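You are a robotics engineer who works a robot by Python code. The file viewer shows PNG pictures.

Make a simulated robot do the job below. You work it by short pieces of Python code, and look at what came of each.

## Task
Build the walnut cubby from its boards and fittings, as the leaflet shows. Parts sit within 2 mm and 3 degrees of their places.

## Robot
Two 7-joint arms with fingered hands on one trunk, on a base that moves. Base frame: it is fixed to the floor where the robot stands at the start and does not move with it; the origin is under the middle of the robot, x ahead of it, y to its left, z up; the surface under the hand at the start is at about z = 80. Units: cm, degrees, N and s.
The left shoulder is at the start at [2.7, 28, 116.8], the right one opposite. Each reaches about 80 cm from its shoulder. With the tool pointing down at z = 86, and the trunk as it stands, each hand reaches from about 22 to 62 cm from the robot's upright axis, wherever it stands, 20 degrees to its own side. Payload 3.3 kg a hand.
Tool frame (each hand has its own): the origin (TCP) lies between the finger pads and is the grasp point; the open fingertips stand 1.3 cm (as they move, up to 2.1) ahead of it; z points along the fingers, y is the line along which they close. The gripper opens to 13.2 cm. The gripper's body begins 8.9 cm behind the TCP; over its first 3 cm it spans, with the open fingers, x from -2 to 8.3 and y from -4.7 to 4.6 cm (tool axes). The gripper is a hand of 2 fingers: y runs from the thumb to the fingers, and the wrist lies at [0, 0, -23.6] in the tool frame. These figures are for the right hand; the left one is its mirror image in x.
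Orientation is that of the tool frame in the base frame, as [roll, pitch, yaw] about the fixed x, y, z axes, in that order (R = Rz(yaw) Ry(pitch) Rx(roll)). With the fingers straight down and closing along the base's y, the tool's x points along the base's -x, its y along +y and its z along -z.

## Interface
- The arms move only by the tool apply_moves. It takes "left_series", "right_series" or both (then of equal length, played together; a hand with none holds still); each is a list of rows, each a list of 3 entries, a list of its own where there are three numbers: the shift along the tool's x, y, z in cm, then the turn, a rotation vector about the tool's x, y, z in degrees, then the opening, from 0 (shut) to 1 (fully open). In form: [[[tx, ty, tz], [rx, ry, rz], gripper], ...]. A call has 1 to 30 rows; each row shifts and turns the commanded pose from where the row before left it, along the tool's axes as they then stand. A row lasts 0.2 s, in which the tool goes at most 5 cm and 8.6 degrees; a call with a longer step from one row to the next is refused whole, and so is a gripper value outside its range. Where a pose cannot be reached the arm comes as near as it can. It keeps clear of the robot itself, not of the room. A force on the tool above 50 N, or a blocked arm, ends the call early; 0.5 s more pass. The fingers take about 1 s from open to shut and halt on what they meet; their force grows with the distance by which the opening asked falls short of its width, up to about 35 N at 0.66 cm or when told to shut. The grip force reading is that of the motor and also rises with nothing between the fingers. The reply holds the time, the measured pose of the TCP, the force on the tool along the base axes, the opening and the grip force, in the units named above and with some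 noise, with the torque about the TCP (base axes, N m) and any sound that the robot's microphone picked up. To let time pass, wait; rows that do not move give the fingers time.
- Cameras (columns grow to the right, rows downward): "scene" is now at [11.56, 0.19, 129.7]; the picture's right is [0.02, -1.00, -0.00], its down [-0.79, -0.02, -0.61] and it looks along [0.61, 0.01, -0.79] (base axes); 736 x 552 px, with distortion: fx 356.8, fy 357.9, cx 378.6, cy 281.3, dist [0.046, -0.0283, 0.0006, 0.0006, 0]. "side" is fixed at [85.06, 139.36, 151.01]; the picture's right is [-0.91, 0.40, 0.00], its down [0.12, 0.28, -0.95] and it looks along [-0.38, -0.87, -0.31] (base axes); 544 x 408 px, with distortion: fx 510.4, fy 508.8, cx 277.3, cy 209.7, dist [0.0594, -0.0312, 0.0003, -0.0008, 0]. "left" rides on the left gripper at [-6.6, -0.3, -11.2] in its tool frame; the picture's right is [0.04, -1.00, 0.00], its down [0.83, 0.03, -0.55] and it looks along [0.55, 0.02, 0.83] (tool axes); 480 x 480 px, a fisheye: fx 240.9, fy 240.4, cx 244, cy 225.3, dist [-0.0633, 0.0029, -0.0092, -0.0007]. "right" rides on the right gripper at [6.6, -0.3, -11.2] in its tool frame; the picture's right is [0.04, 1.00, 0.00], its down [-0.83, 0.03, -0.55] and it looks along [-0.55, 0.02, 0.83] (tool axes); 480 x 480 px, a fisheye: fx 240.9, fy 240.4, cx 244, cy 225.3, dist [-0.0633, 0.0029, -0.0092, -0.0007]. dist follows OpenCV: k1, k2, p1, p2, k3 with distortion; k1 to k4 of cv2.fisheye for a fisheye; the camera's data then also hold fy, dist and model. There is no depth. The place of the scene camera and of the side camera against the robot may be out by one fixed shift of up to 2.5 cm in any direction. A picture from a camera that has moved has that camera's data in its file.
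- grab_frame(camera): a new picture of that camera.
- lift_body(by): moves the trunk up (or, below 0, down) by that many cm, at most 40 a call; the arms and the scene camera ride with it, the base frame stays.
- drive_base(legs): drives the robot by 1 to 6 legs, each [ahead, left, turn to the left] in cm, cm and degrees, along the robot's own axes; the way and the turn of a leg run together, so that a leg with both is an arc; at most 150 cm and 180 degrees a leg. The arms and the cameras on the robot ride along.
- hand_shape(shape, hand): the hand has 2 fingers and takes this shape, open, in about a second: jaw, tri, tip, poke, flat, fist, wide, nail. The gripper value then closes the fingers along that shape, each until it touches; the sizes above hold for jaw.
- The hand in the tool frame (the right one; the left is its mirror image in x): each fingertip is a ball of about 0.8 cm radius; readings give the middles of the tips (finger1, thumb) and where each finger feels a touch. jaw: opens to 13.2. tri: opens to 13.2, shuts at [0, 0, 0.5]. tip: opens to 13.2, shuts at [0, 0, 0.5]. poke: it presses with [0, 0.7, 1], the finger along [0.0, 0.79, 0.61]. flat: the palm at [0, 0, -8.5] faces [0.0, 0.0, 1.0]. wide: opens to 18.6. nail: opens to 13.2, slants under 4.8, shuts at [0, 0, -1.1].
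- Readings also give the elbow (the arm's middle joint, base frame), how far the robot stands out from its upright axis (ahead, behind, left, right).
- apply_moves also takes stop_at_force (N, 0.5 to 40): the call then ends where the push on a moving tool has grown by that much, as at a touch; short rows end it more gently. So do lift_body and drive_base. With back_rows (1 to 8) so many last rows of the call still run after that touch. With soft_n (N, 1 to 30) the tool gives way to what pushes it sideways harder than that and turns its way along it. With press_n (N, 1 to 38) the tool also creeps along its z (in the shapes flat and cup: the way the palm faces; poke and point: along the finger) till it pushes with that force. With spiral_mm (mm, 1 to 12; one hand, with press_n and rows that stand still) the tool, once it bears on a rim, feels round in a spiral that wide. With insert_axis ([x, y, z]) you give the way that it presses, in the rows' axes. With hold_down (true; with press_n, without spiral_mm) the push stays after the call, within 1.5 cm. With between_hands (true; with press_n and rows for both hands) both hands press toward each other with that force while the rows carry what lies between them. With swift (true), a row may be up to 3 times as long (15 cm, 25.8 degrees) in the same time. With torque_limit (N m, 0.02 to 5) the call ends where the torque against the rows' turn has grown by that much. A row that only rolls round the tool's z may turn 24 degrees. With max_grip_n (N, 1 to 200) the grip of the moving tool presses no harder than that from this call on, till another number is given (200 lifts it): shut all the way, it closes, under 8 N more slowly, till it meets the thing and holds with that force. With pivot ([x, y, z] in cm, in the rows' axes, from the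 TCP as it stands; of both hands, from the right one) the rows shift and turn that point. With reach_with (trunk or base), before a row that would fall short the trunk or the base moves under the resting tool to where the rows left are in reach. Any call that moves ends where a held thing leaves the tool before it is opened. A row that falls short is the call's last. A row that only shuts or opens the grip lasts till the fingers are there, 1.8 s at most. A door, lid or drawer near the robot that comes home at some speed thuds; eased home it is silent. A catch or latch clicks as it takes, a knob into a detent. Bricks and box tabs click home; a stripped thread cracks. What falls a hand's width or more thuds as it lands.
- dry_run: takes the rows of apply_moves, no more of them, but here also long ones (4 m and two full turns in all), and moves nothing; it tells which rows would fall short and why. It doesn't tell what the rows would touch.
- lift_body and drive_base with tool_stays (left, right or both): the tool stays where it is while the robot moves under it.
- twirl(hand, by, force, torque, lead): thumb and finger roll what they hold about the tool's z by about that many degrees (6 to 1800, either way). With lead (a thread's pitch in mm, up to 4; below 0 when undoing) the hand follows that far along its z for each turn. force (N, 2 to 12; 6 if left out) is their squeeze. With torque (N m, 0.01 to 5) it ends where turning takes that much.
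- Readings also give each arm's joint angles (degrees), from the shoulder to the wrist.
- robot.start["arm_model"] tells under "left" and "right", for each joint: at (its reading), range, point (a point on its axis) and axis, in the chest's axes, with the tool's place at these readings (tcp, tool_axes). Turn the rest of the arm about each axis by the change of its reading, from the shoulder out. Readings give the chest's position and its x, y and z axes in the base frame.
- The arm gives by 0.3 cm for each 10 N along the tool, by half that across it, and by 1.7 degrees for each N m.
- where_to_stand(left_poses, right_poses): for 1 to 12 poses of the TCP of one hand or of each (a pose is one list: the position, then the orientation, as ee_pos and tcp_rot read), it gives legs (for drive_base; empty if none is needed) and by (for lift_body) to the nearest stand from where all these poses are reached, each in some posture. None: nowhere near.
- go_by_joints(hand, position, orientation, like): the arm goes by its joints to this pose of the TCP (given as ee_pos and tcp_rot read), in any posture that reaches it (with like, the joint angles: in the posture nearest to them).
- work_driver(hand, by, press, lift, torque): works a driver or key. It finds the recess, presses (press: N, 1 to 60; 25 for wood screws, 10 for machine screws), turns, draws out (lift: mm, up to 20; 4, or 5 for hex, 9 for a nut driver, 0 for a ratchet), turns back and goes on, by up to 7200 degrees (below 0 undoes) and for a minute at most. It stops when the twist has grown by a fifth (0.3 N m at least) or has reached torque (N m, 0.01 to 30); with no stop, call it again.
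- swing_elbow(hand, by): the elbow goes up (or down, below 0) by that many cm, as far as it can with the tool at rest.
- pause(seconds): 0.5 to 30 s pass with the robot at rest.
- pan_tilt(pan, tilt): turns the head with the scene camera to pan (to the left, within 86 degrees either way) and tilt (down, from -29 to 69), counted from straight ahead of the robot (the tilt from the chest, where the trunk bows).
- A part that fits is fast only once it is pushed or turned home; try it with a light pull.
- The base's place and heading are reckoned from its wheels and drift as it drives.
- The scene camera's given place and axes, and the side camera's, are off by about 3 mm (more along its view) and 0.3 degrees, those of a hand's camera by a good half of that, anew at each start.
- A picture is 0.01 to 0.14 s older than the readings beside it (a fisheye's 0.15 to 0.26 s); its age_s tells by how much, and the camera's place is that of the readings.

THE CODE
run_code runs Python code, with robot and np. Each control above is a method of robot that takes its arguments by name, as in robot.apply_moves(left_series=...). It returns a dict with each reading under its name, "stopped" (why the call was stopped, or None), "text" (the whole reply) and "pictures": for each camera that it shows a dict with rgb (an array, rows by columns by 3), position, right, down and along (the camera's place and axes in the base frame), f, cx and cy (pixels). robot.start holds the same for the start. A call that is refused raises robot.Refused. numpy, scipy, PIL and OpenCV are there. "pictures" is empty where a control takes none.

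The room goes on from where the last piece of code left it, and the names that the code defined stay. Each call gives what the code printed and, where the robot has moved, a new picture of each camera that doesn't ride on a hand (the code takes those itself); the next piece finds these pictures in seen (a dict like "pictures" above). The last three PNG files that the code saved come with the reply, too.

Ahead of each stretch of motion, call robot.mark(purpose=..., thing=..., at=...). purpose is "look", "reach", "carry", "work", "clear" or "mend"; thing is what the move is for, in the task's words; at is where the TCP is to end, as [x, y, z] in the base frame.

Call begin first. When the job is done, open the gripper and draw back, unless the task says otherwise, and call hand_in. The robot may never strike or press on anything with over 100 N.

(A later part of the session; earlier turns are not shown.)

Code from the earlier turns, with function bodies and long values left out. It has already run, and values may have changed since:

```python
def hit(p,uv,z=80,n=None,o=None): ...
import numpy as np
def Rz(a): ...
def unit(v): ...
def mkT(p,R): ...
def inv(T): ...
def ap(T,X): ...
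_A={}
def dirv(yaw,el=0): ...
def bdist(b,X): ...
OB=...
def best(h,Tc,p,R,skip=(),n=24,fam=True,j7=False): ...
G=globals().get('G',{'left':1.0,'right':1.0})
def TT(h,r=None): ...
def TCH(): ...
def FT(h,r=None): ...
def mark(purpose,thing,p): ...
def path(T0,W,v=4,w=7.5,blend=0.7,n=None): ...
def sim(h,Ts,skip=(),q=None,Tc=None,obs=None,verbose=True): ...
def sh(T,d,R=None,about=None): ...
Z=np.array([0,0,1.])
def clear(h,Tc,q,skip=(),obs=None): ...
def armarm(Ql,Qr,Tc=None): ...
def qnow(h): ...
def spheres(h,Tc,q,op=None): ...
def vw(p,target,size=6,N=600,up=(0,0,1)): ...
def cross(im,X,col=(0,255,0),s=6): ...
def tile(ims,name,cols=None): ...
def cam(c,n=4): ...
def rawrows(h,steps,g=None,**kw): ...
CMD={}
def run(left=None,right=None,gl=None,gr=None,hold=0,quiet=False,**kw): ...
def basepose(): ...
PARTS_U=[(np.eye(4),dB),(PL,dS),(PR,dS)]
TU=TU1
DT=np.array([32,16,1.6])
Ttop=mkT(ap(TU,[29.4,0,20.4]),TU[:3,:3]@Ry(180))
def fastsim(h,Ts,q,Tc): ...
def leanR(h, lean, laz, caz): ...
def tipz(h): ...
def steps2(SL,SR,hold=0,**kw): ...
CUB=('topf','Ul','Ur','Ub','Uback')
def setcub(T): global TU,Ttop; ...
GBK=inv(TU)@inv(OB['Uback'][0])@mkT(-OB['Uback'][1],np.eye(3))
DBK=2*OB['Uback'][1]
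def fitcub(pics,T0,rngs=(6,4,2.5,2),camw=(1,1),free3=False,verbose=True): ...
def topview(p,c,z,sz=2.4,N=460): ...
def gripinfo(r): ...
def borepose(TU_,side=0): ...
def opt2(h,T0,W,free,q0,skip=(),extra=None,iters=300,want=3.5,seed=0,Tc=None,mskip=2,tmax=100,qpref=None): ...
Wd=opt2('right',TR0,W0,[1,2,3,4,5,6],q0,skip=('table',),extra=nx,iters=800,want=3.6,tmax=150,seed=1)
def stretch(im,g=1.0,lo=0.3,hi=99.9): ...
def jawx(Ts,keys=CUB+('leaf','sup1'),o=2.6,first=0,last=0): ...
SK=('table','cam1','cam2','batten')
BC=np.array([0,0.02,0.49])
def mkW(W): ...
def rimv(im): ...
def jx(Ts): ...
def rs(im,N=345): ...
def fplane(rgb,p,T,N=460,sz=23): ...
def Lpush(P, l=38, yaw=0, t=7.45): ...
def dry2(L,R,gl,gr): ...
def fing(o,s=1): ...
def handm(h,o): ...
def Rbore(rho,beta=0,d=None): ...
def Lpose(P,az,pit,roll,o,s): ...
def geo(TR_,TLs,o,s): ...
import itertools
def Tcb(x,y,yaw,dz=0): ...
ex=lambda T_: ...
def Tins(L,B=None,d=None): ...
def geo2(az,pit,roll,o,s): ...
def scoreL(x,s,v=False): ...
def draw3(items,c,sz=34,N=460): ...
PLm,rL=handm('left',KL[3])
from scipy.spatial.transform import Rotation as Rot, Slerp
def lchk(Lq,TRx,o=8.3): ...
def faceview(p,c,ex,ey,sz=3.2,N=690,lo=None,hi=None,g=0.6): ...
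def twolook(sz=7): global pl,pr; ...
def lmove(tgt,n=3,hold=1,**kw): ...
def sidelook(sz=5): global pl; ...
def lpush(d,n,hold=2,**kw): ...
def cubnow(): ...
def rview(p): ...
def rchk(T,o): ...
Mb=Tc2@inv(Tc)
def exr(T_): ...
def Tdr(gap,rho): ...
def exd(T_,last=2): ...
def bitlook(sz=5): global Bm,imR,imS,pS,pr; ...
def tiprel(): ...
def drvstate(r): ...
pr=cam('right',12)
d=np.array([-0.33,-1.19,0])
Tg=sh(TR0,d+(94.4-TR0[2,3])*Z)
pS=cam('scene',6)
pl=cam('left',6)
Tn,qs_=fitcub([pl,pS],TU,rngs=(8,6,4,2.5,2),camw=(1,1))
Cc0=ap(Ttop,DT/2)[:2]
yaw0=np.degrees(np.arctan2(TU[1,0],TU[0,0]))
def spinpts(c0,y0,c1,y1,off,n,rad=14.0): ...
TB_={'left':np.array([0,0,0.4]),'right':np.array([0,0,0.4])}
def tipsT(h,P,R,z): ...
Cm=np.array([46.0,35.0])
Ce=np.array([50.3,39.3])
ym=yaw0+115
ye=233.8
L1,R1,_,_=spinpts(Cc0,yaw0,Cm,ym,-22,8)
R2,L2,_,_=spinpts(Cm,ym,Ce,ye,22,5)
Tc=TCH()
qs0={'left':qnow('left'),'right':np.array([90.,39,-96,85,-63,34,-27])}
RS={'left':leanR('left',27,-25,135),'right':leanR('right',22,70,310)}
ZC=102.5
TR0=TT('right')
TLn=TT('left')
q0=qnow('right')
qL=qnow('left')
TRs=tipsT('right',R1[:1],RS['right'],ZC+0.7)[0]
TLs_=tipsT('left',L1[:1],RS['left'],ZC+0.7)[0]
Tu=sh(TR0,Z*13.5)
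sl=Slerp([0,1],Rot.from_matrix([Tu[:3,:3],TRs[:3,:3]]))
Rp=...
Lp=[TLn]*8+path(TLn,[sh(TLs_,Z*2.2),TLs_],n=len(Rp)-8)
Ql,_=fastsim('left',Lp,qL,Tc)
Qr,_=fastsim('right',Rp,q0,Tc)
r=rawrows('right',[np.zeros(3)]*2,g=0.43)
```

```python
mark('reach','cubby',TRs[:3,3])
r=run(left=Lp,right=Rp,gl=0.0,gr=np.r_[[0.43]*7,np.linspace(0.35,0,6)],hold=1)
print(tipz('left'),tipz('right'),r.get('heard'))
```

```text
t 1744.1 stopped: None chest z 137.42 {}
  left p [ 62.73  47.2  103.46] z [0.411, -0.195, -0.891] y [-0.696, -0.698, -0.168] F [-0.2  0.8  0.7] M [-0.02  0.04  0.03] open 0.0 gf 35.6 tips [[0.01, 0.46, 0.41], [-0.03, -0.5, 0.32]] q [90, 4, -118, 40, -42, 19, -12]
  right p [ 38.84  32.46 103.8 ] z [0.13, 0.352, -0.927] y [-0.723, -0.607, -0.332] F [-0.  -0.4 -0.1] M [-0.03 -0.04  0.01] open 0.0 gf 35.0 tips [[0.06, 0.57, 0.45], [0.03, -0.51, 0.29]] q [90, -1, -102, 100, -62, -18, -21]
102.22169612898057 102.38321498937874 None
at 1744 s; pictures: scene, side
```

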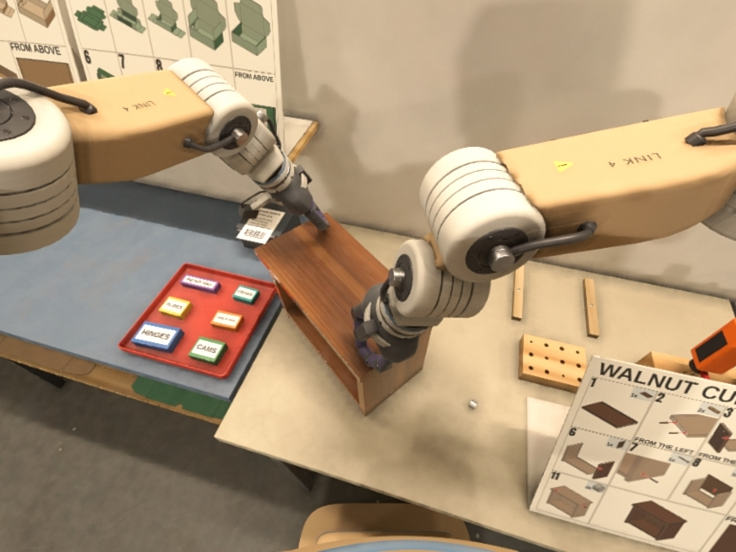

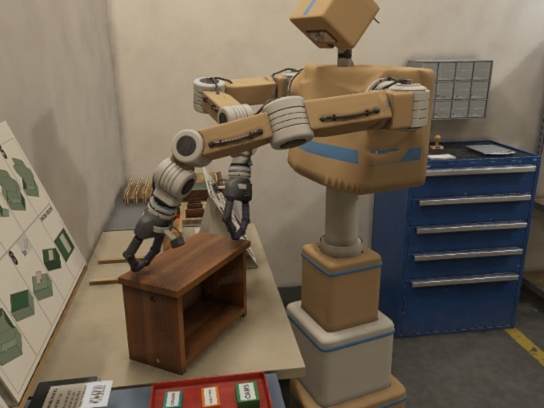

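```python
mark('work','cubby (turn it round)',np.r_[R1[-1],102.5])
r=steps2([-Z*0.3]*3,[-Z*0.35]*3,hold=2)
```

```text
left U [26.29  2.88 21.81] tip z 101.77 [ 0.2 -0.2  6.2]
right U [ 0.12 13.18 21.75] tip z 101.53 [-0.  -1.7  6.5]
None None
at 1745 s; pictures: scene, side
```

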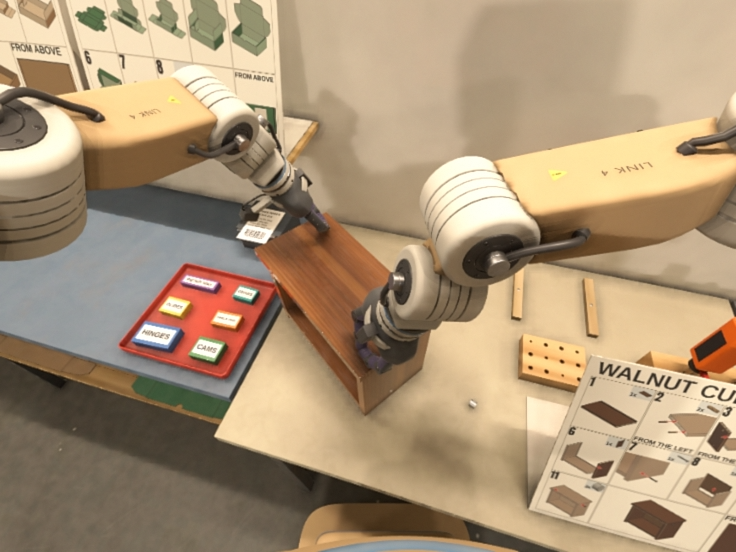

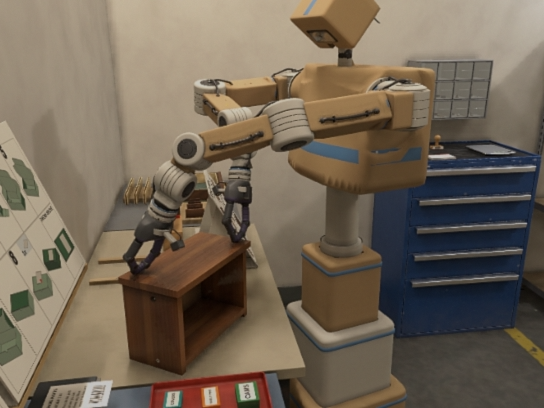

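```python
L1,R1,CC1,YY1=spinpts(Cc0,yaw0,Cm,ym,-22,21)
dl=np.c_[np.diff(L1,axis=0),np.zeros(21)];dr=np.c_[np.diff(R1,axis=0),np.zeros(21)]
r=steps2([-Z*0.3,dl[0]*0.4,dl[0]*0.6]+list(dl[1:6]),[-Z*0.3,dr[0]*0.4,dr[0]*0.6]+list(dr[1:6]))
def guessT(c,y):
    R=Rz(y-np.degrees(np.arctan2(TU[1,0],TU[0,0])));c0=np.r_[ap(Ttop,DT/2)[:2],0];return mkT(np.r_[c,0]-R@c0,R)@TU
def track(c,y,rng=(12,8,5,3,2)):
    global pS,pl,pr
    pS=cam('scene',4);pl=cam('left',4);pr=cam('right',4);Tn,q=fitcub([pS,pl,pr],guessT(c,y),rngs=rng,camw=(1,1));return Tn
print('planned',CC1[6].round(1),YY1[6].round(1));Tn=track(CC1[6],YY1[6]-2)
```

```text
left U [25.06 10.97 21.8 ] tip z 101.76 [ 3.8 -3.  11.2]
right U [-2.35  6.07 21.65] tip z 101.65 [-5.5  6.  10.9]
None None
planned [49.5 38.5] 86.3
n 292 mad 0.58 centre [48.57 38.06] yaw 82.55 d [-0.97 -0.42 -1.77] cams [[0.52, 1.63, -0.3, -1.71, 0.58, 0.32], [0.04, -0.56, 0.64, 1.67, 0.32, -2.23], [-1.57, -0.03, 0.99, -3.25, -3.48, 2.89]]
at 1747 s; pictures: scene, side
```

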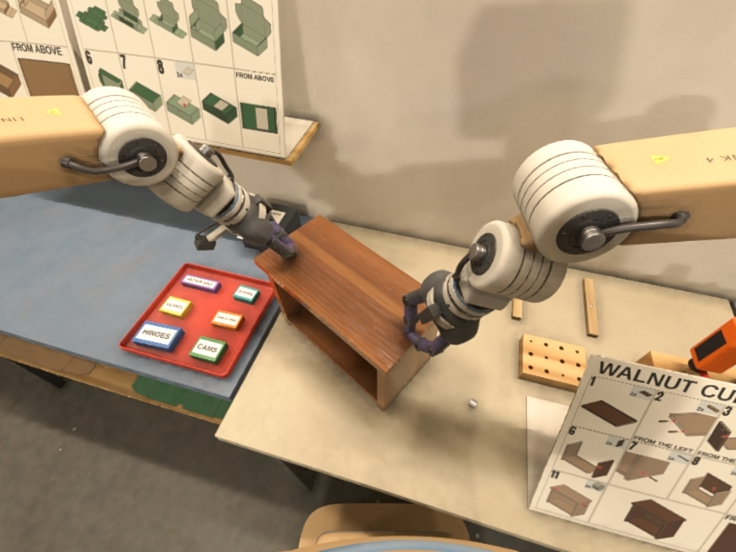

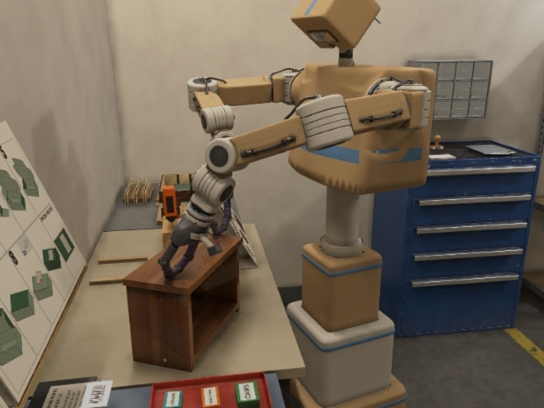

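```python
c_=[hit(pS,uv,101.6) for uv in ((255,260),(320,215),(389,372))];print(np.round(c_,1))
e=c_[0]-c_[2];yg=np.degrees(np.arctan2(e[1],e[0]));cg=((c_[1]+c_[2])/2)[:2];print(cg,yg)
Tn=track(cg,yg,rng=(8,5,3,2));setcub(Tn)
for h in ('left','right'): print(h,ap(inv(TU),ap(TT(h),[0,0,0.4])).round(1))
print(ap(inv(TU),ap(Ttop,[0,0,0])).round(1),ap(inv(TU),ap(Ttop,DT)).round(1));print([(ap(A_,[0,0,0]).round(1),ap(A_,d_).round(1)) for A_,d_ in PARTS_U],ap(GBK,[0,0,0]).round(1),ap(GBK,DBK).round(1))
```

```text
[[ 51.4  56.  101.6]
 [ 65.5  48.7 101.6]
 [ 36.6  27.9 101.6]]
[51.04 38.34] 62.17390399848378
n 595 mad 0.08 centre [51.21 38.69] yaw 61.41 d [ 0.18  0.36 -0.76] cams [[0.03, 0.11, 0.07, 0.0, 0.04, -0.28], [-0.03, -0.05, 0.05, 0.15, -0.04, 0.09], [-0.01, -0.05, 0.09, 0.0, -0.18, 0.18]]
left [26.3  9.9 21.4]
right [-1.4  9.1 21.3]
[29.4  0.  20.4] [-2.6 16.  18.8]
[(array([0., 0., 0.]), array([26.8, 15. ,  1.6])), (array([28.4, 15. , 18.8]), array([26.8, -0. , -1.2])), (array([-1.6,  0. , 18.8]), array([ 0. , 15. , -1.2]))] [-0.6  1.1 19.3] [27.3  1.4  1. ]
at 1747 s; pictures: none, as the robot has not moved
```

```python
Cc0=ap(Ttop,DT/2)[:2];yaw0=np.degrees(np.arctan2(TU[1,0],TU[0,0]));ye=233.8
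PF,rF=handm('right',-0.6);PF,rF=PF[:24],rF[:24]
ZT=100.3
def centre(f): return (1-f)*Cc0+f*Ce+4*f*(1-f)*np.array([-2.5,-2.0])
def pusher(h,f,lever,R,gap=0.0):
    c=centre(f);y=yaw0+(ye-yaw0)*f;ex=dirv(y,0);ey=dirv(y+90,0);s=1 if h=='right' else -1
    X=(PF-[0,0,0.4])@R.T;dz=np.maximum(np.maximum(X[:,2]+ZT-101.6,100.0-X[:,2]-ZT),0);ok=dz<rF
    sup=np.max(-s*(X[ok]@ey)+np.sqrt(rF[ok]**2-dz[ok]**2))
    p=np.r_[c,ZT]-s*lever*ex+s*(8+sup+gap)*ey
    return mkT(p-R@np.array([0,0,0.4]),R)
def oris(h,par,f):
    v=[np.interp(f,[0,0.5,1],par[i::3]) for i in range(3)];return leanR(h,*v)
FS=np.linspace(0,1,13);qs0={'left':qnow('left'),'right':qnow('right')};Tc=TCH();T0s={h:TT(h) for h in ('left','right')}
def stroke(h,par,lever,FS=FS): return [pusher(h,f,lever,oris(h,par,f)) for f in FS]
def scost(h,par,lever,v=False):
    T_=stroke(h,par,lever);pre=path(T0s[h],[T_[0]],v=7,w=15);Q,E=fastsim(h,pre+T_,qs0[h],Tc);A=_A[h];m=np.minimum(Q-A['lo'],A['hi']-Q).min(1);c,w=clear(h,Tc,Q,SK+CUB)
    J=5*np.sum(np.maximum(np.array(E)-0.1,0))+0.02*np.sum(np.maximum(16-m,0)**2)+0.4*np.sum(np.maximum(4-c,0)**2)+0.01*np.sum(np.maximum(30-Q[:,3],0)**2)+0.002*np.sum(np.maximum(np.array(par[::3])-25,0)**2)+0.05*len(pre)+0.00005*np.sum(np.diff(np.reshape(par,(3,3)),axis=0)**2)
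    if v: print(h,lever,np.round(par),'J %.1f err %.1f marg %.0f clear %.1f %s elbow %.0f'%(J,max(E),m.min(),c.min(),w[c.argmin()],Q[:,3].min()));return Q[-len(T_):]
    return J
rs_=np.random.RandomState(1);PAR={}
for h,lever,par in (('left',12,[30,-20,135,22,-30,135,20,-50,135]),('right',5,[20,70,310,22,70,310,33,55,300])):
    par=np.array(par,float);J=scost(h,par,lever)
    for it in range(350):
        y=par+rs_.randn(9)*np.tile([3,8,10],3)*(rs_.rand(9)<0.4);y[::3]=np.clip(y[::3],0,42);K=scost(h,y,lever)
        if K<J: J,par=K,y
    PAR[h]=(par,lever,scost(h,par,lever,True))
armarm(PAR['left'][2],PAR['right'][2])
for h in PAR: print([T[:3,3].round(1).tolist() for T in stroke(h,*PAR[h][:2])])
```

```text
left 12 [ 34.  -7. 158.  26. -21. 155.  18. -29. 155.] J 0.4 err 0.0 marg 17 clear 6.2 self elbow 30
right 5 [ 27.  75. 309.  25.  68. 312.  37.  58. 310.] J 0.5 err 0.0 marg 15 clear 9.7 self elbow 40
arm-arm 9.8@0
[[65.6, 44.4, 100.6], [63.6, 47.1, 100.6], [60.8, 49.8, 100.6], [57.2, 51.9, 100.6], [53.0, 53.3, 100.7], [48.6, 53.8, 100.7], [44.2, 53.3, 100.7], [40.2, 51.6, 100.7], [37.0, 49.0, 100.7], [34.8, 45.7, 100.7], [33.9, 42.1, 100.7], [34.2, 38.4, 100.7], [35.9, 35.0, 100.7]]
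[[40.4, 38.7, 100.7], [39.6, 35.5, 100.7], [39.7, 32.5, 100.7], [40.6, 29.8, 100.7], [42.2, 27.7, 100.7], [44.5, 26.3, 100.7], [47.1, 25.8, 100.7], [49.9, 26.1, 100.7], [52.7, 27.4, 100.6], [55.2, 29.3, 100.6], [57.3, 31.9, 100.6], [59.0, 34.8, 100.6], [61.0, 37.4, 100.6]]
at 1747 s; pictures: none, as the robot has not moved
```

```python
AP={}
for h in ('left','right'):
    par,lever,_=PAR[h];Tg=pusher(h,0,lever,oris(h,par,0),gap=0.8);T0=TT(h)
    AP[h]=path(T0,[sh(T0,Z*2.2),sh(Tg,Z*4.4),sh(Tg,Z*1.0),Tg],n=12,blend=0.5);sim(h,AP[h],skip=SK+CUB)
    print([round(float((bdist(OB['topf'],ap(T,PF))-rF).min()),1) for T in AP[h]])
mark('reach','cubby',AP['right'][-1][:3,3])
r=run(left=AP['left'],right=AP['right'],gl=0.0,gr=0.0,hold=1)
```

```text
sim left n 12 err 0.0@11 clear 13.6 self@11 margin 12 j2@11 qend [  79.  -11. -118.   17.  -37.   10.    4.]
[0.6, 1.5, 2.1, 2.2, 2.2, 2.2, 2.1, 2.1, 2.3, 1.8, 1.0, 0.7]
sim right n 12 err 0.0@11 clear 11.0 self@11 margin 15 j2@11 qend [  83.   -8. -105.   81.  -50.  -16.  -34.]
[0.3, 1.3, 1.8, 1.9, 1.9, 1.9, 1.9, 2.0, 2.1, 1.6, 1.0, 0.7]
t 1750.4 stopped: None chest z 137.42 {}
  left p [66.43 44.16 99.84] z [0.553, -0.064, -0.831] y [-0.373, -0.911, -0.178] F [ 0.7 -0.1 -0.4] M [ 0.01 -0.01 -0.01] open 0.0 gf 35.4 tips [[0.01, 0.46, 0.41], [-0.03, -0.5, 0.32]] q [79, -8, -115, 22, -38, 6, 3]
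  right p [ 39.95  38.67 100.23] z [0.122, 0.431, -0.894] y [-0.723, -0.579, -0.378] F [0.4 0.2 0. ] M [ 0.04  0.01 -0.02] open 0.0 gf 35.0 tips [[0.04, 0.5, 0.4], [0.03, -0.51, 0.29]] q [83, -8, -106, 82, -50, -17, -32]
at 1750 s; pictures: scene, side
```

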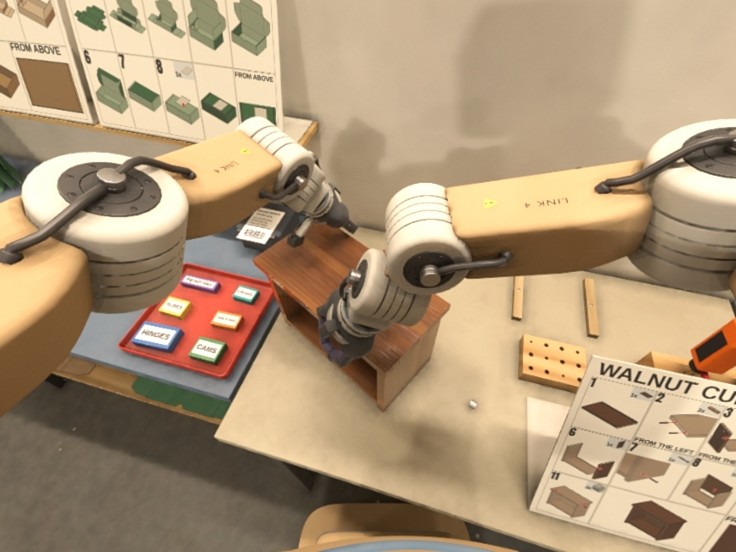

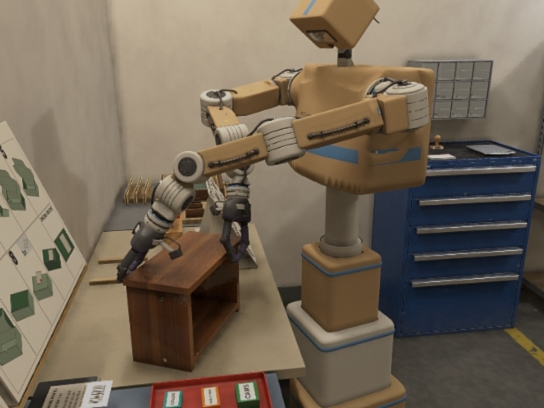

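```python
def dostroke(fs,first=False):
    S={h:stroke(h,*PAR[h][:2],FS=fs) for h in PAR}
    for h in S:
        if h in LASTS: CMD[h]=LASTS[h]
    r=run(left=S['left'],right=S['right'],gl=0.0,gr=0.0,quiet=True)
    for h in S: LASTS[h]=S[h][-1];print(h,(TT(h)[:3,3]-S[h][-1][:3,3]).round(2),FT(h)[0].round(1))
    f=fs[-1];print(r['stopped'],r.get('heard'),'planned',centre(f).round(1),round(yaw0+(ye-yaw0)*f,1));return track(centre(f),yaw0+(ye-yaw0)*f-1,rng=(10,7,5,3,2))
LASTS={};mark('work','cubby (turn it round)',stroke('right',*PAR['right'][:2])[-1][:3,3])
Tn=dostroke(np.r_[0,0.01,0.03,np.linspace(0.06,0.32,9)])
```

```text
left [-0.37  0.1   0.13] [1.9 0.3 2.5]
right [-0.15 -0.04 -0.16] [-2.4 -0.4  0.9]
None None planned [48.7 37.1] 116.6
n 355 mad 0.20 centre [47.32 37.56] yaw 116.51 d [-1.42  0.41  0.93] cams [[0.16, 0.92, 4.15, -2.58, 2.24, 1.16], [0.18, -0.25, 0.02, -0.15, -0.17, -0.13], [-1.59, -0.1, 1.06, -2.33, -1.61, 0.08]]
at 1753 s; pictures: scene, side
```

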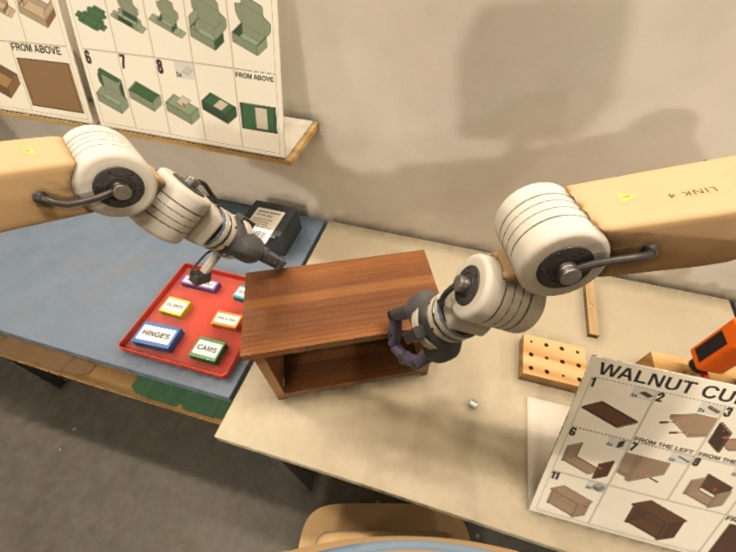

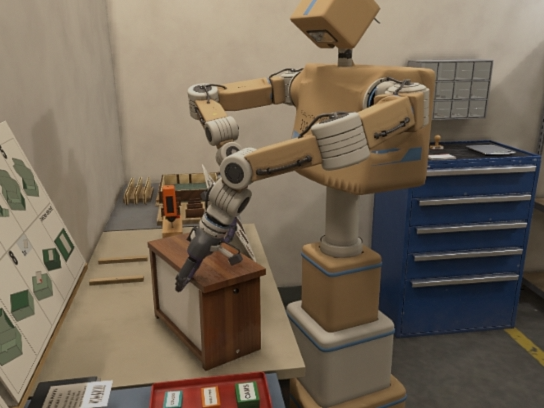

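```python
c_=[hit(pS,uv,101.6) for uv in ((245,274),(423,251),(241,356))];print(np.round(c_,1),((c_[1]+c_[2])/2).round(1))
cg=((c_[1]+c_[2])/2)[:2]
if np.linalg.norm(cg-centre(0.32))<2.2:
    Tn=dostroke(np.linspace(0.32,0.76,14)[1:])
```

```text
[[ 48.1  56.2 101.6]
 [ 61.   27.2 101.6]
 [ 33.9  49.6 101.6]] [ 47.4  38.4 101.6]
left [-0.53  0.06 -0.01] [0.3 2.  0.9]
right [ 0.16  0.03 -0.05] [ 0.7 -3.  -0.2]
None None planned [48.7 37.7] 192.4
n 494 mad 0.21 centre [48.39 37.06] yaw -168.49 d [-0.31 -0.64  0.08] cams [[0.02, -0.97, 0.46, 0.16, 0.21, 0.49], [-0.56, 0.3, 1.13, 1.42, 0.21, -0.63], [0.43, 0.08, -0.31, 0.25, -0.24, -0.29]]
at 1756 s; pictures: scene, side
```

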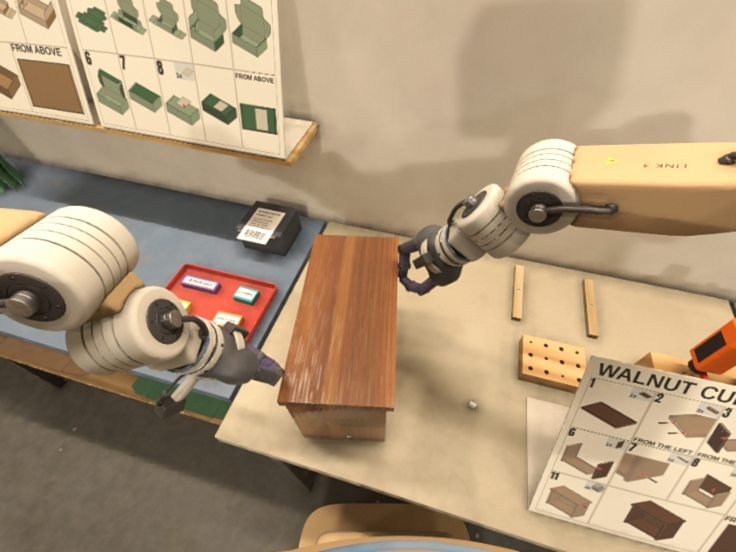

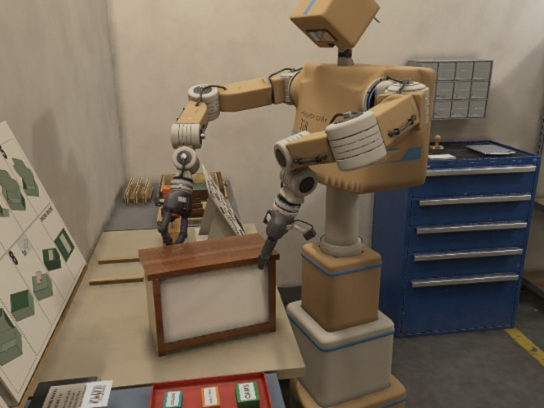

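```python
Tn=dostroke(np.r_[np.linspace(0.76,0.98,8)[1:],0.995,1.003])
print(borepose(Tn,1))
```

```text
left [-0.64  0.01  0.03] [-2.5  3.   0.3]
right [ 0.1   0.18 -0.2 ] [ 2.1 -2.2  0.1]
None None planned [50.3 39.3] 234.3
n 321 mad 0.36 centre [49.9  38.22] yaw -129.78 d [-0.43 -1.1  -3.09] cams [[0.41, 7.26, 7.51, -7.34, 3.98, -0.37], [-1.26, -1.1, -1.66, -0.06, -4.14, 0.11], [0.05, -0.01, 0.25, -0.18, -0.25, 0.19]]
(array([40.68, 26.37, 97.5 ]), array([ 0.64,  0.77, -0.  ]))
at 1759 s; pictures: scene, side
```

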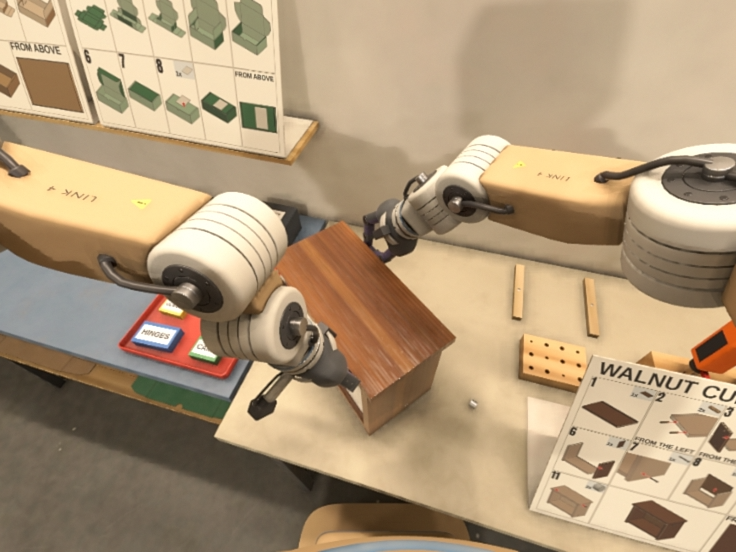

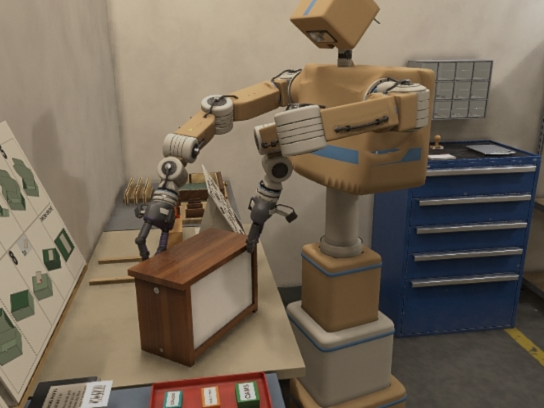

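```python
c_=[hit(pS,uv,101.6) for uv in ((343,221.5),(455,338),(372,395))];print(np.round(c_,1))
e=c_[1]-c_[0];yg=np.degrees(np.arctan2(e[1],e[0]))%360;cg=((c_[0]+c_[2])/2)[:2];print(cg,yg)
Tn,q=fitcub([pS,pl,pr],guessT(cg,yg),rngs=(5,3,2),camw=(1,1));print(borepose(Tn,1))
```

```text
[[ 64.7  43.7 101.6]
 [ 44.5  19.5 101.6]
 [ 32.9  29.5 101.6]]
[48.85 36.58] 230.04305678423663
n 468 mad 0.08 centre [48.87 36.72] yaw -129.71 d [0.02 0.14 0.25] cams [[-0.0, -0.12, -0.04, 0.05, -0.1, -0.01], [-0.08, 0.16, 0.18, -0.06, 0.08, -0.21], [0.09, -0.03, 0.07, 0.16, -0.23, 0.2]]
(array([39.67, 24.86, 97.5 ]), array([ 0.64,  0.77, -0.  ]))
at 1759 s; pictures: none, as the robot has not moved
```

```python
setcub(Tn);c=np.r_[ap(Ttop,DT/2)[:2],0];S={}
for h in ('left','right'):
    p=TT(h)[:3,3];S[h]=[(Rz(1.0)@(p-c)-(p-c))*[1,1,0]+dirv(52,0)*0.15]*4
r=steps2(S['left'],S['right'],hold=1)
Tn=track(c[:2]+0.3,234,rng=(6,4,3,2));setcub(Tn);SIDE=1;B0,dB0=borepose(TU,1);print(B0,dB0)
CBp=hit(pS,(472.5,404.3),80.75);print('B',CBp)
tile([stretch(vw(pS,CBp,5,460,up=(1,0,0)),0.8)],'a.png')
```

```text
left U [23.51 -0.36 19.55] tip z 99.51 [-3.4  1.7 -0.1]
right U [ 3.58 16.55 19.32] tip z 99.10 [ 2.6 -1.8 -0.2]
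None None
n 464 mad 0.07 centre [49.13 37.03] yaw -125.51 d [-0.04  0.01  0.49] cams [[0.06, -0.1, -0.06, -0.03, -0.15, -0.08], [-0.1, 0.09, 0.17, -0.11, -0.09, -0.14], [0.04, 0.01, 0.02, 0.07, -0.39, 0.18]]
[40.82 24.53 97.5 ] [ 0.58  0.81 -0.  ]
B [43.28 12.49 80.75]
at 1760 s; pictures: scene, side, a.png
```

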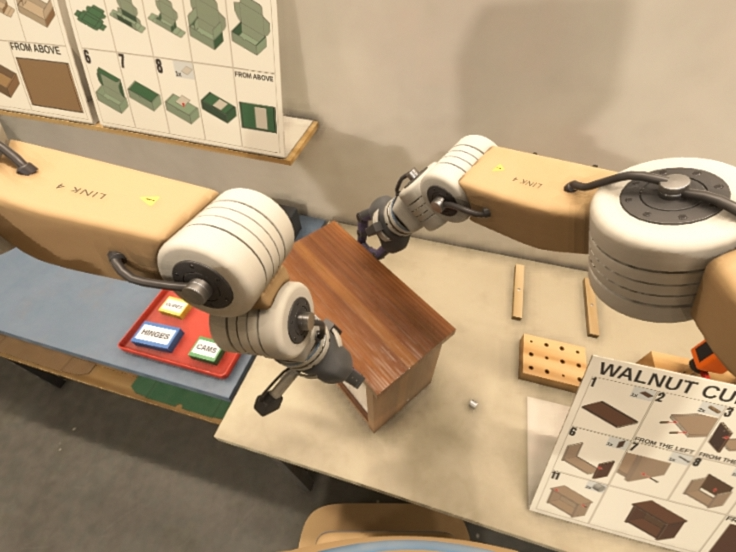

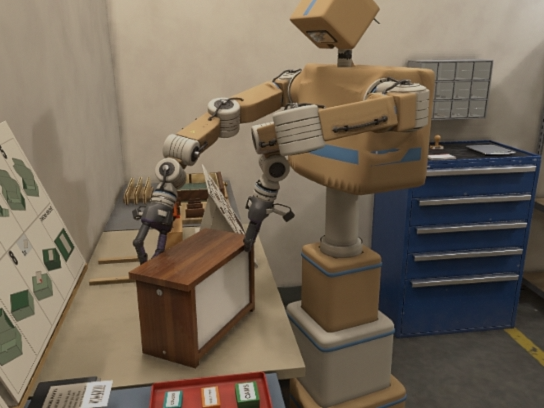

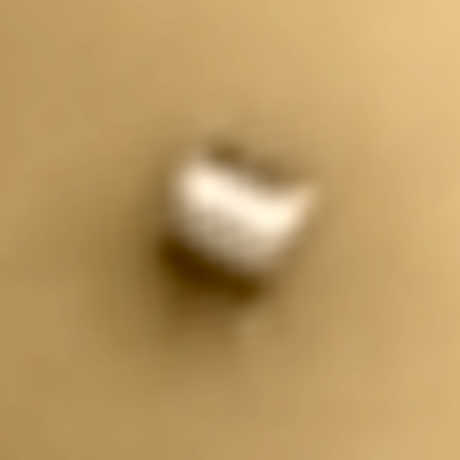

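```python
Tc=TCH();CB0=np.array([43.35,12.35,80.735]);q0=qnow('right')
print('pick')
for lean in (10,15,20,25):
    s=''
    for az in (242,230,218):
        R=leanR('right',lean,az-180,az);x=best('right',Tc,CB0-R@BC+Z*0.2,R,skip=SK,n=16);s+='  az%d: %s'%(az,'none' if x[1] is None else '%.1f %s clr %.1f %s'%(x[0],x[1].round(),x[2][0],x[2][1]))
    print(lean,s)
print('set down')
for P in ((46,11.5),(49,11),(43,12)):
  for lean in (45,52):
    s=''
    for az in (-10,5,20):
        R=leanR('right',lean,az,az);x=best('right',Tc,np.r_[P,81.1]-R@BC,R,skip=SK,n=16);s+='  az%d: %s'%(az,'none' if x[1] is None else '%.1f %s clr %.1f %s'%(x[0],x[1].round(),x[2][0],x[2][1]))
    print(P,lean,s)
for P in ((51,12),(55,14),(48,12)):
  for lean in (45,):
    s=''
    for az in (95,110,125,145):
        R=leanR('right',lean,az,az);x=best('right',Tc,np.r_[P,81.1]-R@BC,R,skip=SK,n=16);s+='  az%d: %s'%(az,'none' if x[1] is None else '%.1f %s clr %.1f %s'%(x[0],x[1].round(),x[2][0],x[2][1]))
    print(P,lean,s)
```

```text
pick
10   az242: 2.2 [  74.   13. -136.   83.  -29.  -15.   21.] clr 0.5 leaf  az230: 4.6 [  72.   14. -132.   84.  -33.  -19.   32.] clr 1.2 leaf  az218: 7.6 [  74.   10. -139.   84.  -31.  -19.   50.] clr 1.9 leaf
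15   az242: -4.2 [  77.   12. -147.   87.  -16.  -18.   24.] clr -1.0 leaf  az230: 0.1 [  2.   5. -14.  87. -34. -70. -78.] clr 0.0 leaf  az218: 4.9 [ -2.   2. -17.  90.  -9. -72. -87.] clr 1.2 leaf
20   az242: -9.2 [  5.  13. -17.  85. -48. -58. -72.] clr -2.3 leaf  az230: -3.0 [ -1.   7. -14.  90. -32. -64. -80.] clr -0.7 leaf  az218: 3.4 [ -5.   2. -16.  92.  -7. -66. -91.] clr 0.9 leaf
25   az242: -11.5 [  -4.   -2.    3.   88.  -41.  -62. -102.] clr -2.9 leaf  az230: -4.2 [  -9.   -8.    2.   92.  -18.  -63. -113.] clr -1.0 leaf  az218: 2.3 [  49.   32. -107.   93.  -19.  -45.    9.] clr 0.6 leaf
set down
(46, 11.5) 45   az-10: 14.2 [  37.   14. -113.   77.   24.  -81. -162.] clr 3.5 Ul  az5: 14.8 [  51.   15. -131.   85.    5.  -74. -138.] clr 3.7 leaf  az20: 3.6 [  51.   21. -139.   87.   32.  -61. -168.] clr 0.9 leaf
(46, 11.5) 52   az-10: 14.8 [  44.    5. -121.   71.  -25.  -85. -108.] clr 3.7 Ul  az5: 13.6 [ 10.  14. -83.  71.  60. -42. 133.] clr 3.4 self  az20: 2.5 [  40.   20. -135.   78.   54.  -57.  172.] clr 0.6 leaf
(49, 11) 45   az-10: 13.3 [  40.   15. -109.   75.    8.  -77. -151.] clr 3.3 Ul  az5: 12.8 [ 15.  19. -79.  77.  45. -51. 140.] clr 3.2 leaf  az20: -0.6 [ -6.  12. -35.  85.  19. -31. 107.] clr -0.2 leaf
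(49, 11) 52   az-10: 12.9 [  36.   10. -117.   66.   38.  -77. -170.] clr 3.2 Ul  az5: 12.4 [ 11.  14. -77.  70.  53. -39. 134.] clr 3.1 leaf  az20: -2.7 [ 14.  26. -82.  78.  41. -33. 139.] clr -0.7 leaf
(43, 12) 45   az-10: 13.3 [  42.    8. -112.   78.  -37.  -85. -104.] clr 3.3 self  az5: 14.0 [  41.   16. -130.   84.   39.  -76. -172.] clr 3.5 leaf  az20: 6.6 [ 10.  26. -84.  88.  45. -43. 132.] clr 1.7 leaf
(43, 12) 52   az-10: 9.5 [  38.    5. -129.   71.   35.  -89. -158.] clr 2.4 self  az5: 11.4 [  35.   10. -136.   73.   64.  -75.  172.] clr 3.4 leaf  az20: 5.1 [  6.  23. -83.  82.  52. -32. 129.] clr 1.3 leaf
(51, 12) 45   az95: -2.1 [ 48.  15. -88.  16. -41.  43. 101.] clr -0.5 leaf  az110: none  az125: none  az145: none
(55, 14) 45   az95: none  az110: none  az125: none  az145: none
(48, 12) 45   az95: -9.9 [ 40.  27. -69.  41. -47.  23.  96.] clr -2.5 leaf  az110: -3.8 [  51.   13. -115.   18.  -23.   58.  116.] clr -0.9 leaf  az125: none  az145: none
at 1760 s; pictures: none, as the robot has not moved
```

```python
def bs(R,p,skip=SK,Tc_=None):
    x=best('right',Tc if Tc_ is None else Tc_,p-R@BC,R,skip=skip,n=20);return 'none' if x[1] is None else '%.1f %s clr %.1f %s'%(x[0],x[1].round(),x[2][0],x[2][1])
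for lean,laz in ((0,62),(4,62),(6,40),(8,20),(10,10),(12,0)):
    print(lean,laz,bs(leanR('right',lean,laz,242),CB0+Z*0.15))
for P in ((47,11),(50,11),(52,12)):
  for lean in (57,62):
    print(P,lean,[ (az,bs(leanR('right',lean,az,az),np.r_[P,81.1])) for az in (-15,-5,5)])
print(OB['block'],OB['sup1b'],OB['sup2'])
```

```text
0 62 10.7 [  59.   13. -102.   67.  -60.  -20.    3.] clr 2.7 leaf
4 62 8.3 [  62.   16. -109.   74.  -52.  -20.    7.] clr 2.1 leaf
6 40 7.1 [ 53.  19. -94.  75. -57. -31.  -1.] clr 1.8 leaf
8 20 6.6 [  72.    9. -132.   81.  -40.  -19.   24.] clr 1.7 leaf
10 10 6.5 [  74.    6. -137.   82.  -38.  -21.   30.] clr 1.6 leaf
12 0 7.2 [  74.    3. -139.   82.  -40.  -22.   34.] clr 1.8 leaf
(47, 11) 57 [(-15, '12.1 [  41.    1. -120.   61.  -25.  -87. -106.] clr 3.0 self'), (-5, '14.7 [  46.    3. -132.   70.  -20.  -85. -107.] clr 3.9 self'), (5, '13.5 [  8.  12. -82.  65.  62. -34. 134.] clr 3.4 self')]
(47, 11) 62 [(-15, '7.8 [  39.   -2. -125.   55.  -16.  -89. -111.] clr 1.9 self'), (-5, '10.8 [  44.   -1. -136.   63.  -19.  -87. -104.] clr 3.0 self'), (5, '13.4 [  19.    9. -111.   53.   69.  -48.  156.] clr 3.4 leaf')]
(50, 11) 57 [(-15, '12.6 [  45.   -6. -125.   51.  -45.  -76.  -86.] clr 3.2 Ul'), (-5, '14.0 [  47.    5. -132.   67.   -7.  -80. -119.] clr 3.5 Ul'), (5, '11.9 [ 10.  11. -76.  63.  56. -32. 135.] clr 3.0 leaf')]
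(50, 11) 62 [(-15, '11.2 [  41.   -3. -125.   50.  -20.  -83. -108.] clr 2.8 self'), (-5, '13.7 [  34.    4. -131.   53.   45.  -75. -167.] clr 3.4 self'), (5, '10.5 [ 10.   8. -78.  54.  60. -26. 139.] clr 2.6 self')]
(52, 12) 57 [(-15, '9.0 [  46.   -7. -126.   46.  -39.  -72.  -92.] clr 2.3 Ul'), (-5, '12.8 [  49.    2. -132.   61.  -16.  -76. -112.] clr 3.2 Ul'), (5, '11.5 [ 14.  10. -78.  59.  53. -34. 139.] clr 2.9 block')]
(52, 12) 62 [(-15, '9.8 [  41.   -7. -125.   43.  -22.  -78. -107.] clr 2.4 Ul'), (-5, '12.3 [  34.    3. -126.   48.   40.  -71. -166.] clr 3.1 Ul'), (5, '9.2 [  28.    9. -118.   50.   55.  -54.  172.] clr 2.3 sup1')]
(array([[  1.  ,   0.  ,   0.  , -55.33],
       [  0.  ,   1.  ,   0.  ,   2.38],
       [  0.  ,   0.  ,   1.  , -81.58],
       [  0.  ,   0.  ,   0.  ,   1.  ]]), array([4.53, 6.03, 1.58])) (array([[  1.,   0.,   0., -39.],
       [  0.,   1.,   0.,   4.],
       [  0.,   0.,   1., -82.],
       [  0.,   0.,   0.,   1.]]), array([6., 1., 2.])) (array([[  1.,   0.,   0., -39.],
       [  0.,   1.,   0.,  33.],
       [  0.,   0.,   1., -89.],
       [  0.,   0.,   0.,   1.]]), array([6., 1., 9.]))
at 1760 s; pictures: none, as the robot has not moved
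```

```python
bp=basepose();Tb=mkT([bp[0],bp[1],0],Rz(bp[2]));bN=(-3.2,11.8,14.5,0);Tc2=Tcb(*bN);Mb=Tc2@inv(Tc)
fr0=np.cross(Z,dB0);xr=unit(np.cos(np.radians(49.5))*Z+np.sin(np.radians(49.5))*fr0);KL=(2.3,39.0,58.0,8.3)
TLb=Lpose(B0+dB0*(-1.24-0.8-0.7),*KL,1);TLs=sh(TLb,xr*3.5+Z*5-dB0*0.8)
TLn=TT('left');qL=qnow('left');TR0=TT('right');q0=qnow('right')
La=sh(TLn,fr0*1.2+Z*0.3);Lp=path(TLn,[La,sh(La,Z*5),inv(Mb)@TLs],v=2,w=5);sim('left',Lp,skip=SK+CUB)
print([round(float((bdist(OB['topf'],ap(T,handm('left',o)[0]))-rL).min()),1) for T,o in zip(Lp,np.r_[[0]*5,np.linspace(0,8.3,5),[8.3]*30])])
RB_=leanR('right',4,62,242);Th=mkT(CB0+Z*3.4-RB_@BC,RB_)
Ra=sh(TR0,-fr0*1.5+Z*0.3);sl=Slerp([0,1],Rot.from_matrix([TR0[:3,:3],RB_]))
W=[Ra,mkT([60,27,100],sl(0.25).as_matrix()),mkT([52,16,94],sl(0.7).as_matrix()),mkT([45,12.5,88],sl(0.97).as_matrix()),Th]
Wp=opt2('right',TR0,W,[1,2,3],q0,skip=SK,extra=lambda T_:jawx(T_,o=3,first=3),iters=300,want=2.6,tmax=50)
Rp=path(TR0,Wp,v=3.5,w=7);print(len(Rp),len(Lp));sim('right',Rp,skip=SK);print(jawx(Rp,o=3).round(1))
Q,E=fastsim('right',Rp,q0,Tc);c,w=clear('right',Tc,Q,SK);print(list(zip(c.round(1).tolist(),w)))
n=max(len(Lp),len(Rp));armarm(fastsim('left',Lp+[Lp[-1]]*(n-len(Lp)),qL,Tc)[0],fastsim('right',Rp+[Rp[-1]]*(n-len(Rp)),q0,Tc)[0])
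for T in Rp[::2]: print(np.round(T[:3,3],1),np.round(T[:3,2],2),np.round(T[:3,0],2))
```

```text
sim left n 15 err 0.0@13 clear 4.3 self@11 margin 5 j5@11 qend [  97.   -7. -116.  110.  -78.  -52.   52.]
[0.5, 1.2, 2.2, 3.2, 3.5, 3.6, 3.6, 3.4, 3.1, 2.7, 2.6, 2.5, 2.5, 2.4, 2.4]
J 9.8 L 11 clear 0.4 topf@0 extra 1.7 margin 18 err 0.0 [ 60.  20. -97.  80. -63. -25.   6.]
J 5.0 L 14 clear 1.1 leaf@11 extra 3.3 margin 14 err 0.0 [ 52.  21. -82.  78. -70. -33.  -1.]
17 15
sim right n 17 err 0.0@1 clear 0.8 topf@0 margin 8 j2@0 qend [ 54.  21. -87.  79. -67. -30.   2.]
[ 0.7  4.   6.7  7.7  8.   8.3  8.8  9.3  9.9 10.1  8.7  6.4  4.4  3.1  4.3  6.7  8. ]
[(0.8, 'topf'), (4.0, 'topf'), (6.8, 'topf'), (7.8, 'topf'), (8.1, 'topf'), (8.3, 'topf'), (8.4, 'topf'), (8.7, 'topf'), (8.2, 'leaf'), (6.6, 'leaf'), (5.1, 'leaf'), (4.1, 'leaf'), (3.9, 'leaf'), (3.0, 'topf'), (2.8, 'topf'), (2.1, 'leaf'), (1.1, 'leaf')]
arm-arm 12.7@14
[ 62.7  37.9 100.6] [ 0.31  0.53 -0.79] [ 0.74 -0.66 -0.15]
[ 66.1  33.  100.2] [ 0.29  0.55 -0.78] [ 0.78 -0.61 -0.14]
[64.6 27.1 97.9] [ 0.29  0.49 -0.82] [ 0.65 -0.73 -0.2 ]
[62.2 21.1 95.4] [ 0.28  0.41 -0.87] [ 0.46 -0.85 -0.25]
[59.8 15.2 92.8] [ 0.25  0.34 -0.91] [ 0.25 -0.93 -0.28]
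[56.4 12.9 89.8] [ 0.19  0.27 -0.94] [ 0.02 -0.96 -0.27]
[51.7 14.9 86.2] [ 0.12  0.2  -0.97] [-0.21 -0.95 -0.22]
[46.8 14.9 84.1] [ 0.06  0.13 -0.99] [-0.39 -0.91 -0.14]
[43.4 12.3 84.6] [ 0.03  0.06 -1.  ] [-0.47 -0.88 -0.07]
at 1760 s; pictures: none, as the robot has not moved
```

```python
RB_=leanR('right',0,62,244);Th=mkT(CB0+[0.5,0.7,3.0]-RB_@BC,RB_);sl=Slerp([0,1],Rot.from_matrix([TR0[:3,:3],RB_]))
W=[Ra,mkT([61,27,98.5],sl(0.22).as_matrix()),mkT([55,17,92],sl(0.6).as_matrix()),mkT([48,14,86],sl(0.92).as_matrix()),Th]
Rp=path(TR0,W,v=3.3,w=7);print(len(Rp));sim('right',Rp,skip=SK);print(jawx(Rp,o=3).round(1))
Q,E=fastsim('right',Rp,q0,Tc);c,w=clear('right',Tc,Q,SK);print(list(zip(c.round(1).tolist(),w)))
P_,r_=spheres('right',Tc,Q[-1:]) if False else (None,None)
PRm,rR=handm('right',3);X=ap(Th,PRm);print((bdist(OB['leaf'],X)-rR)[24:].round(1),(bdist(OB['topf'],X)-rR)[24:].round(1))
```

```text
15
sim right n 15 err 0.0@0 clear 0.2 topf@0 margin 10 j2@0 qend [ 60.  14. -97.  70. -67. -22.   3.]
[0.1 1.4 2.4 3.2 3.7 3.8 4.  3.9 3.8 3.6 3.6 4.  4.9 6.4 7.1]
[(0.2, 'topf'), (1.5, 'topf'), (2.5, 'topf'), (3.4, 'topf'), (3.9, 'topf'), (4.0, 'topf'), (3.8, 'topf'), (3.3, 'topf'), (2.7, 'topf'), (2.2, 'topf'), (1.8, 'topf'), (2.0, 'topf'), (2.3, 'topf'), (2.5, 'topf'), (2.7, 'leaf')]
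[9.4 8.7 9.3 8.8 9.6 9.3 6.4 6.  5.9 3.  2.4 5.9] [ 6.5  5.5  6.   4.9  6.2  5.1  2.6  2.9  4.9 11.9 11.8  9.7]
at 1760 s; pictures: none, as the robot has not moved
```

```python
W=[Ra,mkT([61.3,26.5,98.5],sl(0.22).as_matrix()),mkT([55.3,16,92],sl(0.58).as_matrix()),mkT([48,13.4,86],sl(0.9).as_matrix()),Th]
Rp=path(TR0,W,v=3.3,w=7);Q,E=fastsim('right',Rp,q0,Tc);print(clear('right',Tc,Q,SK)[0].round(1))
for h in ('left','right'): CMD.pop(h,None)
mark('reach','cam lock',Th[:3,3])
r=run(left=Lp,right=Rp,gl=np.r_[[0]*5,np.linspace(0.1,0.446,5)],gr=np.r_[[0]*3,np.linspace(0.05,0.22,4)],hold=1)
pr=cam('right',12);TR=pr['TR']
im=stretch(vw(pr,CB0,4,690,up=dirv(62,0)),0.7);cross(im,CB0,(0,255,0))
tile([im,stretch(dict(rgb=topview(pr,CB0,80.735,4,690)),0.7)],'a.png')
```

```text
[0.2 1.6 2.7 3.7 4.4 4.6 4.5 4.  3.7 3.2 2.8 2.8 2.8 2.7 2.7]
t 1763.9 stopped: None chest z 137.29 {}
  left p [ 48.05  33.76 108.34] z [0.778, 0.028, -0.628] y [-0.515, -0.545, -0.662] F [-0.4  0.1  1.4] M [-0.01 -0.   -0.03] open 8.13 gf 0.1 tips [[0.0, 4.92, 0.63], [0.05, -5.02, 0.39]] q [104, -12, -124, 111, -71, -48, 58]
  right p [43.32 13.4  84.13] z [-0.001, 0.002, -1.0] y [-0.896, 0.445, 0.002] F [-0.  -0.4  0.3] M [-0.   -0.03  0.03] open 2.92 gf 0.1 tips [[0.01, 2.2, 0.53], [0.0, -2.31, 0.4]] q [61, 14, -99, 73, -66, -22, 7]
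at 1764 s; pictures: scene, side, a.png
```

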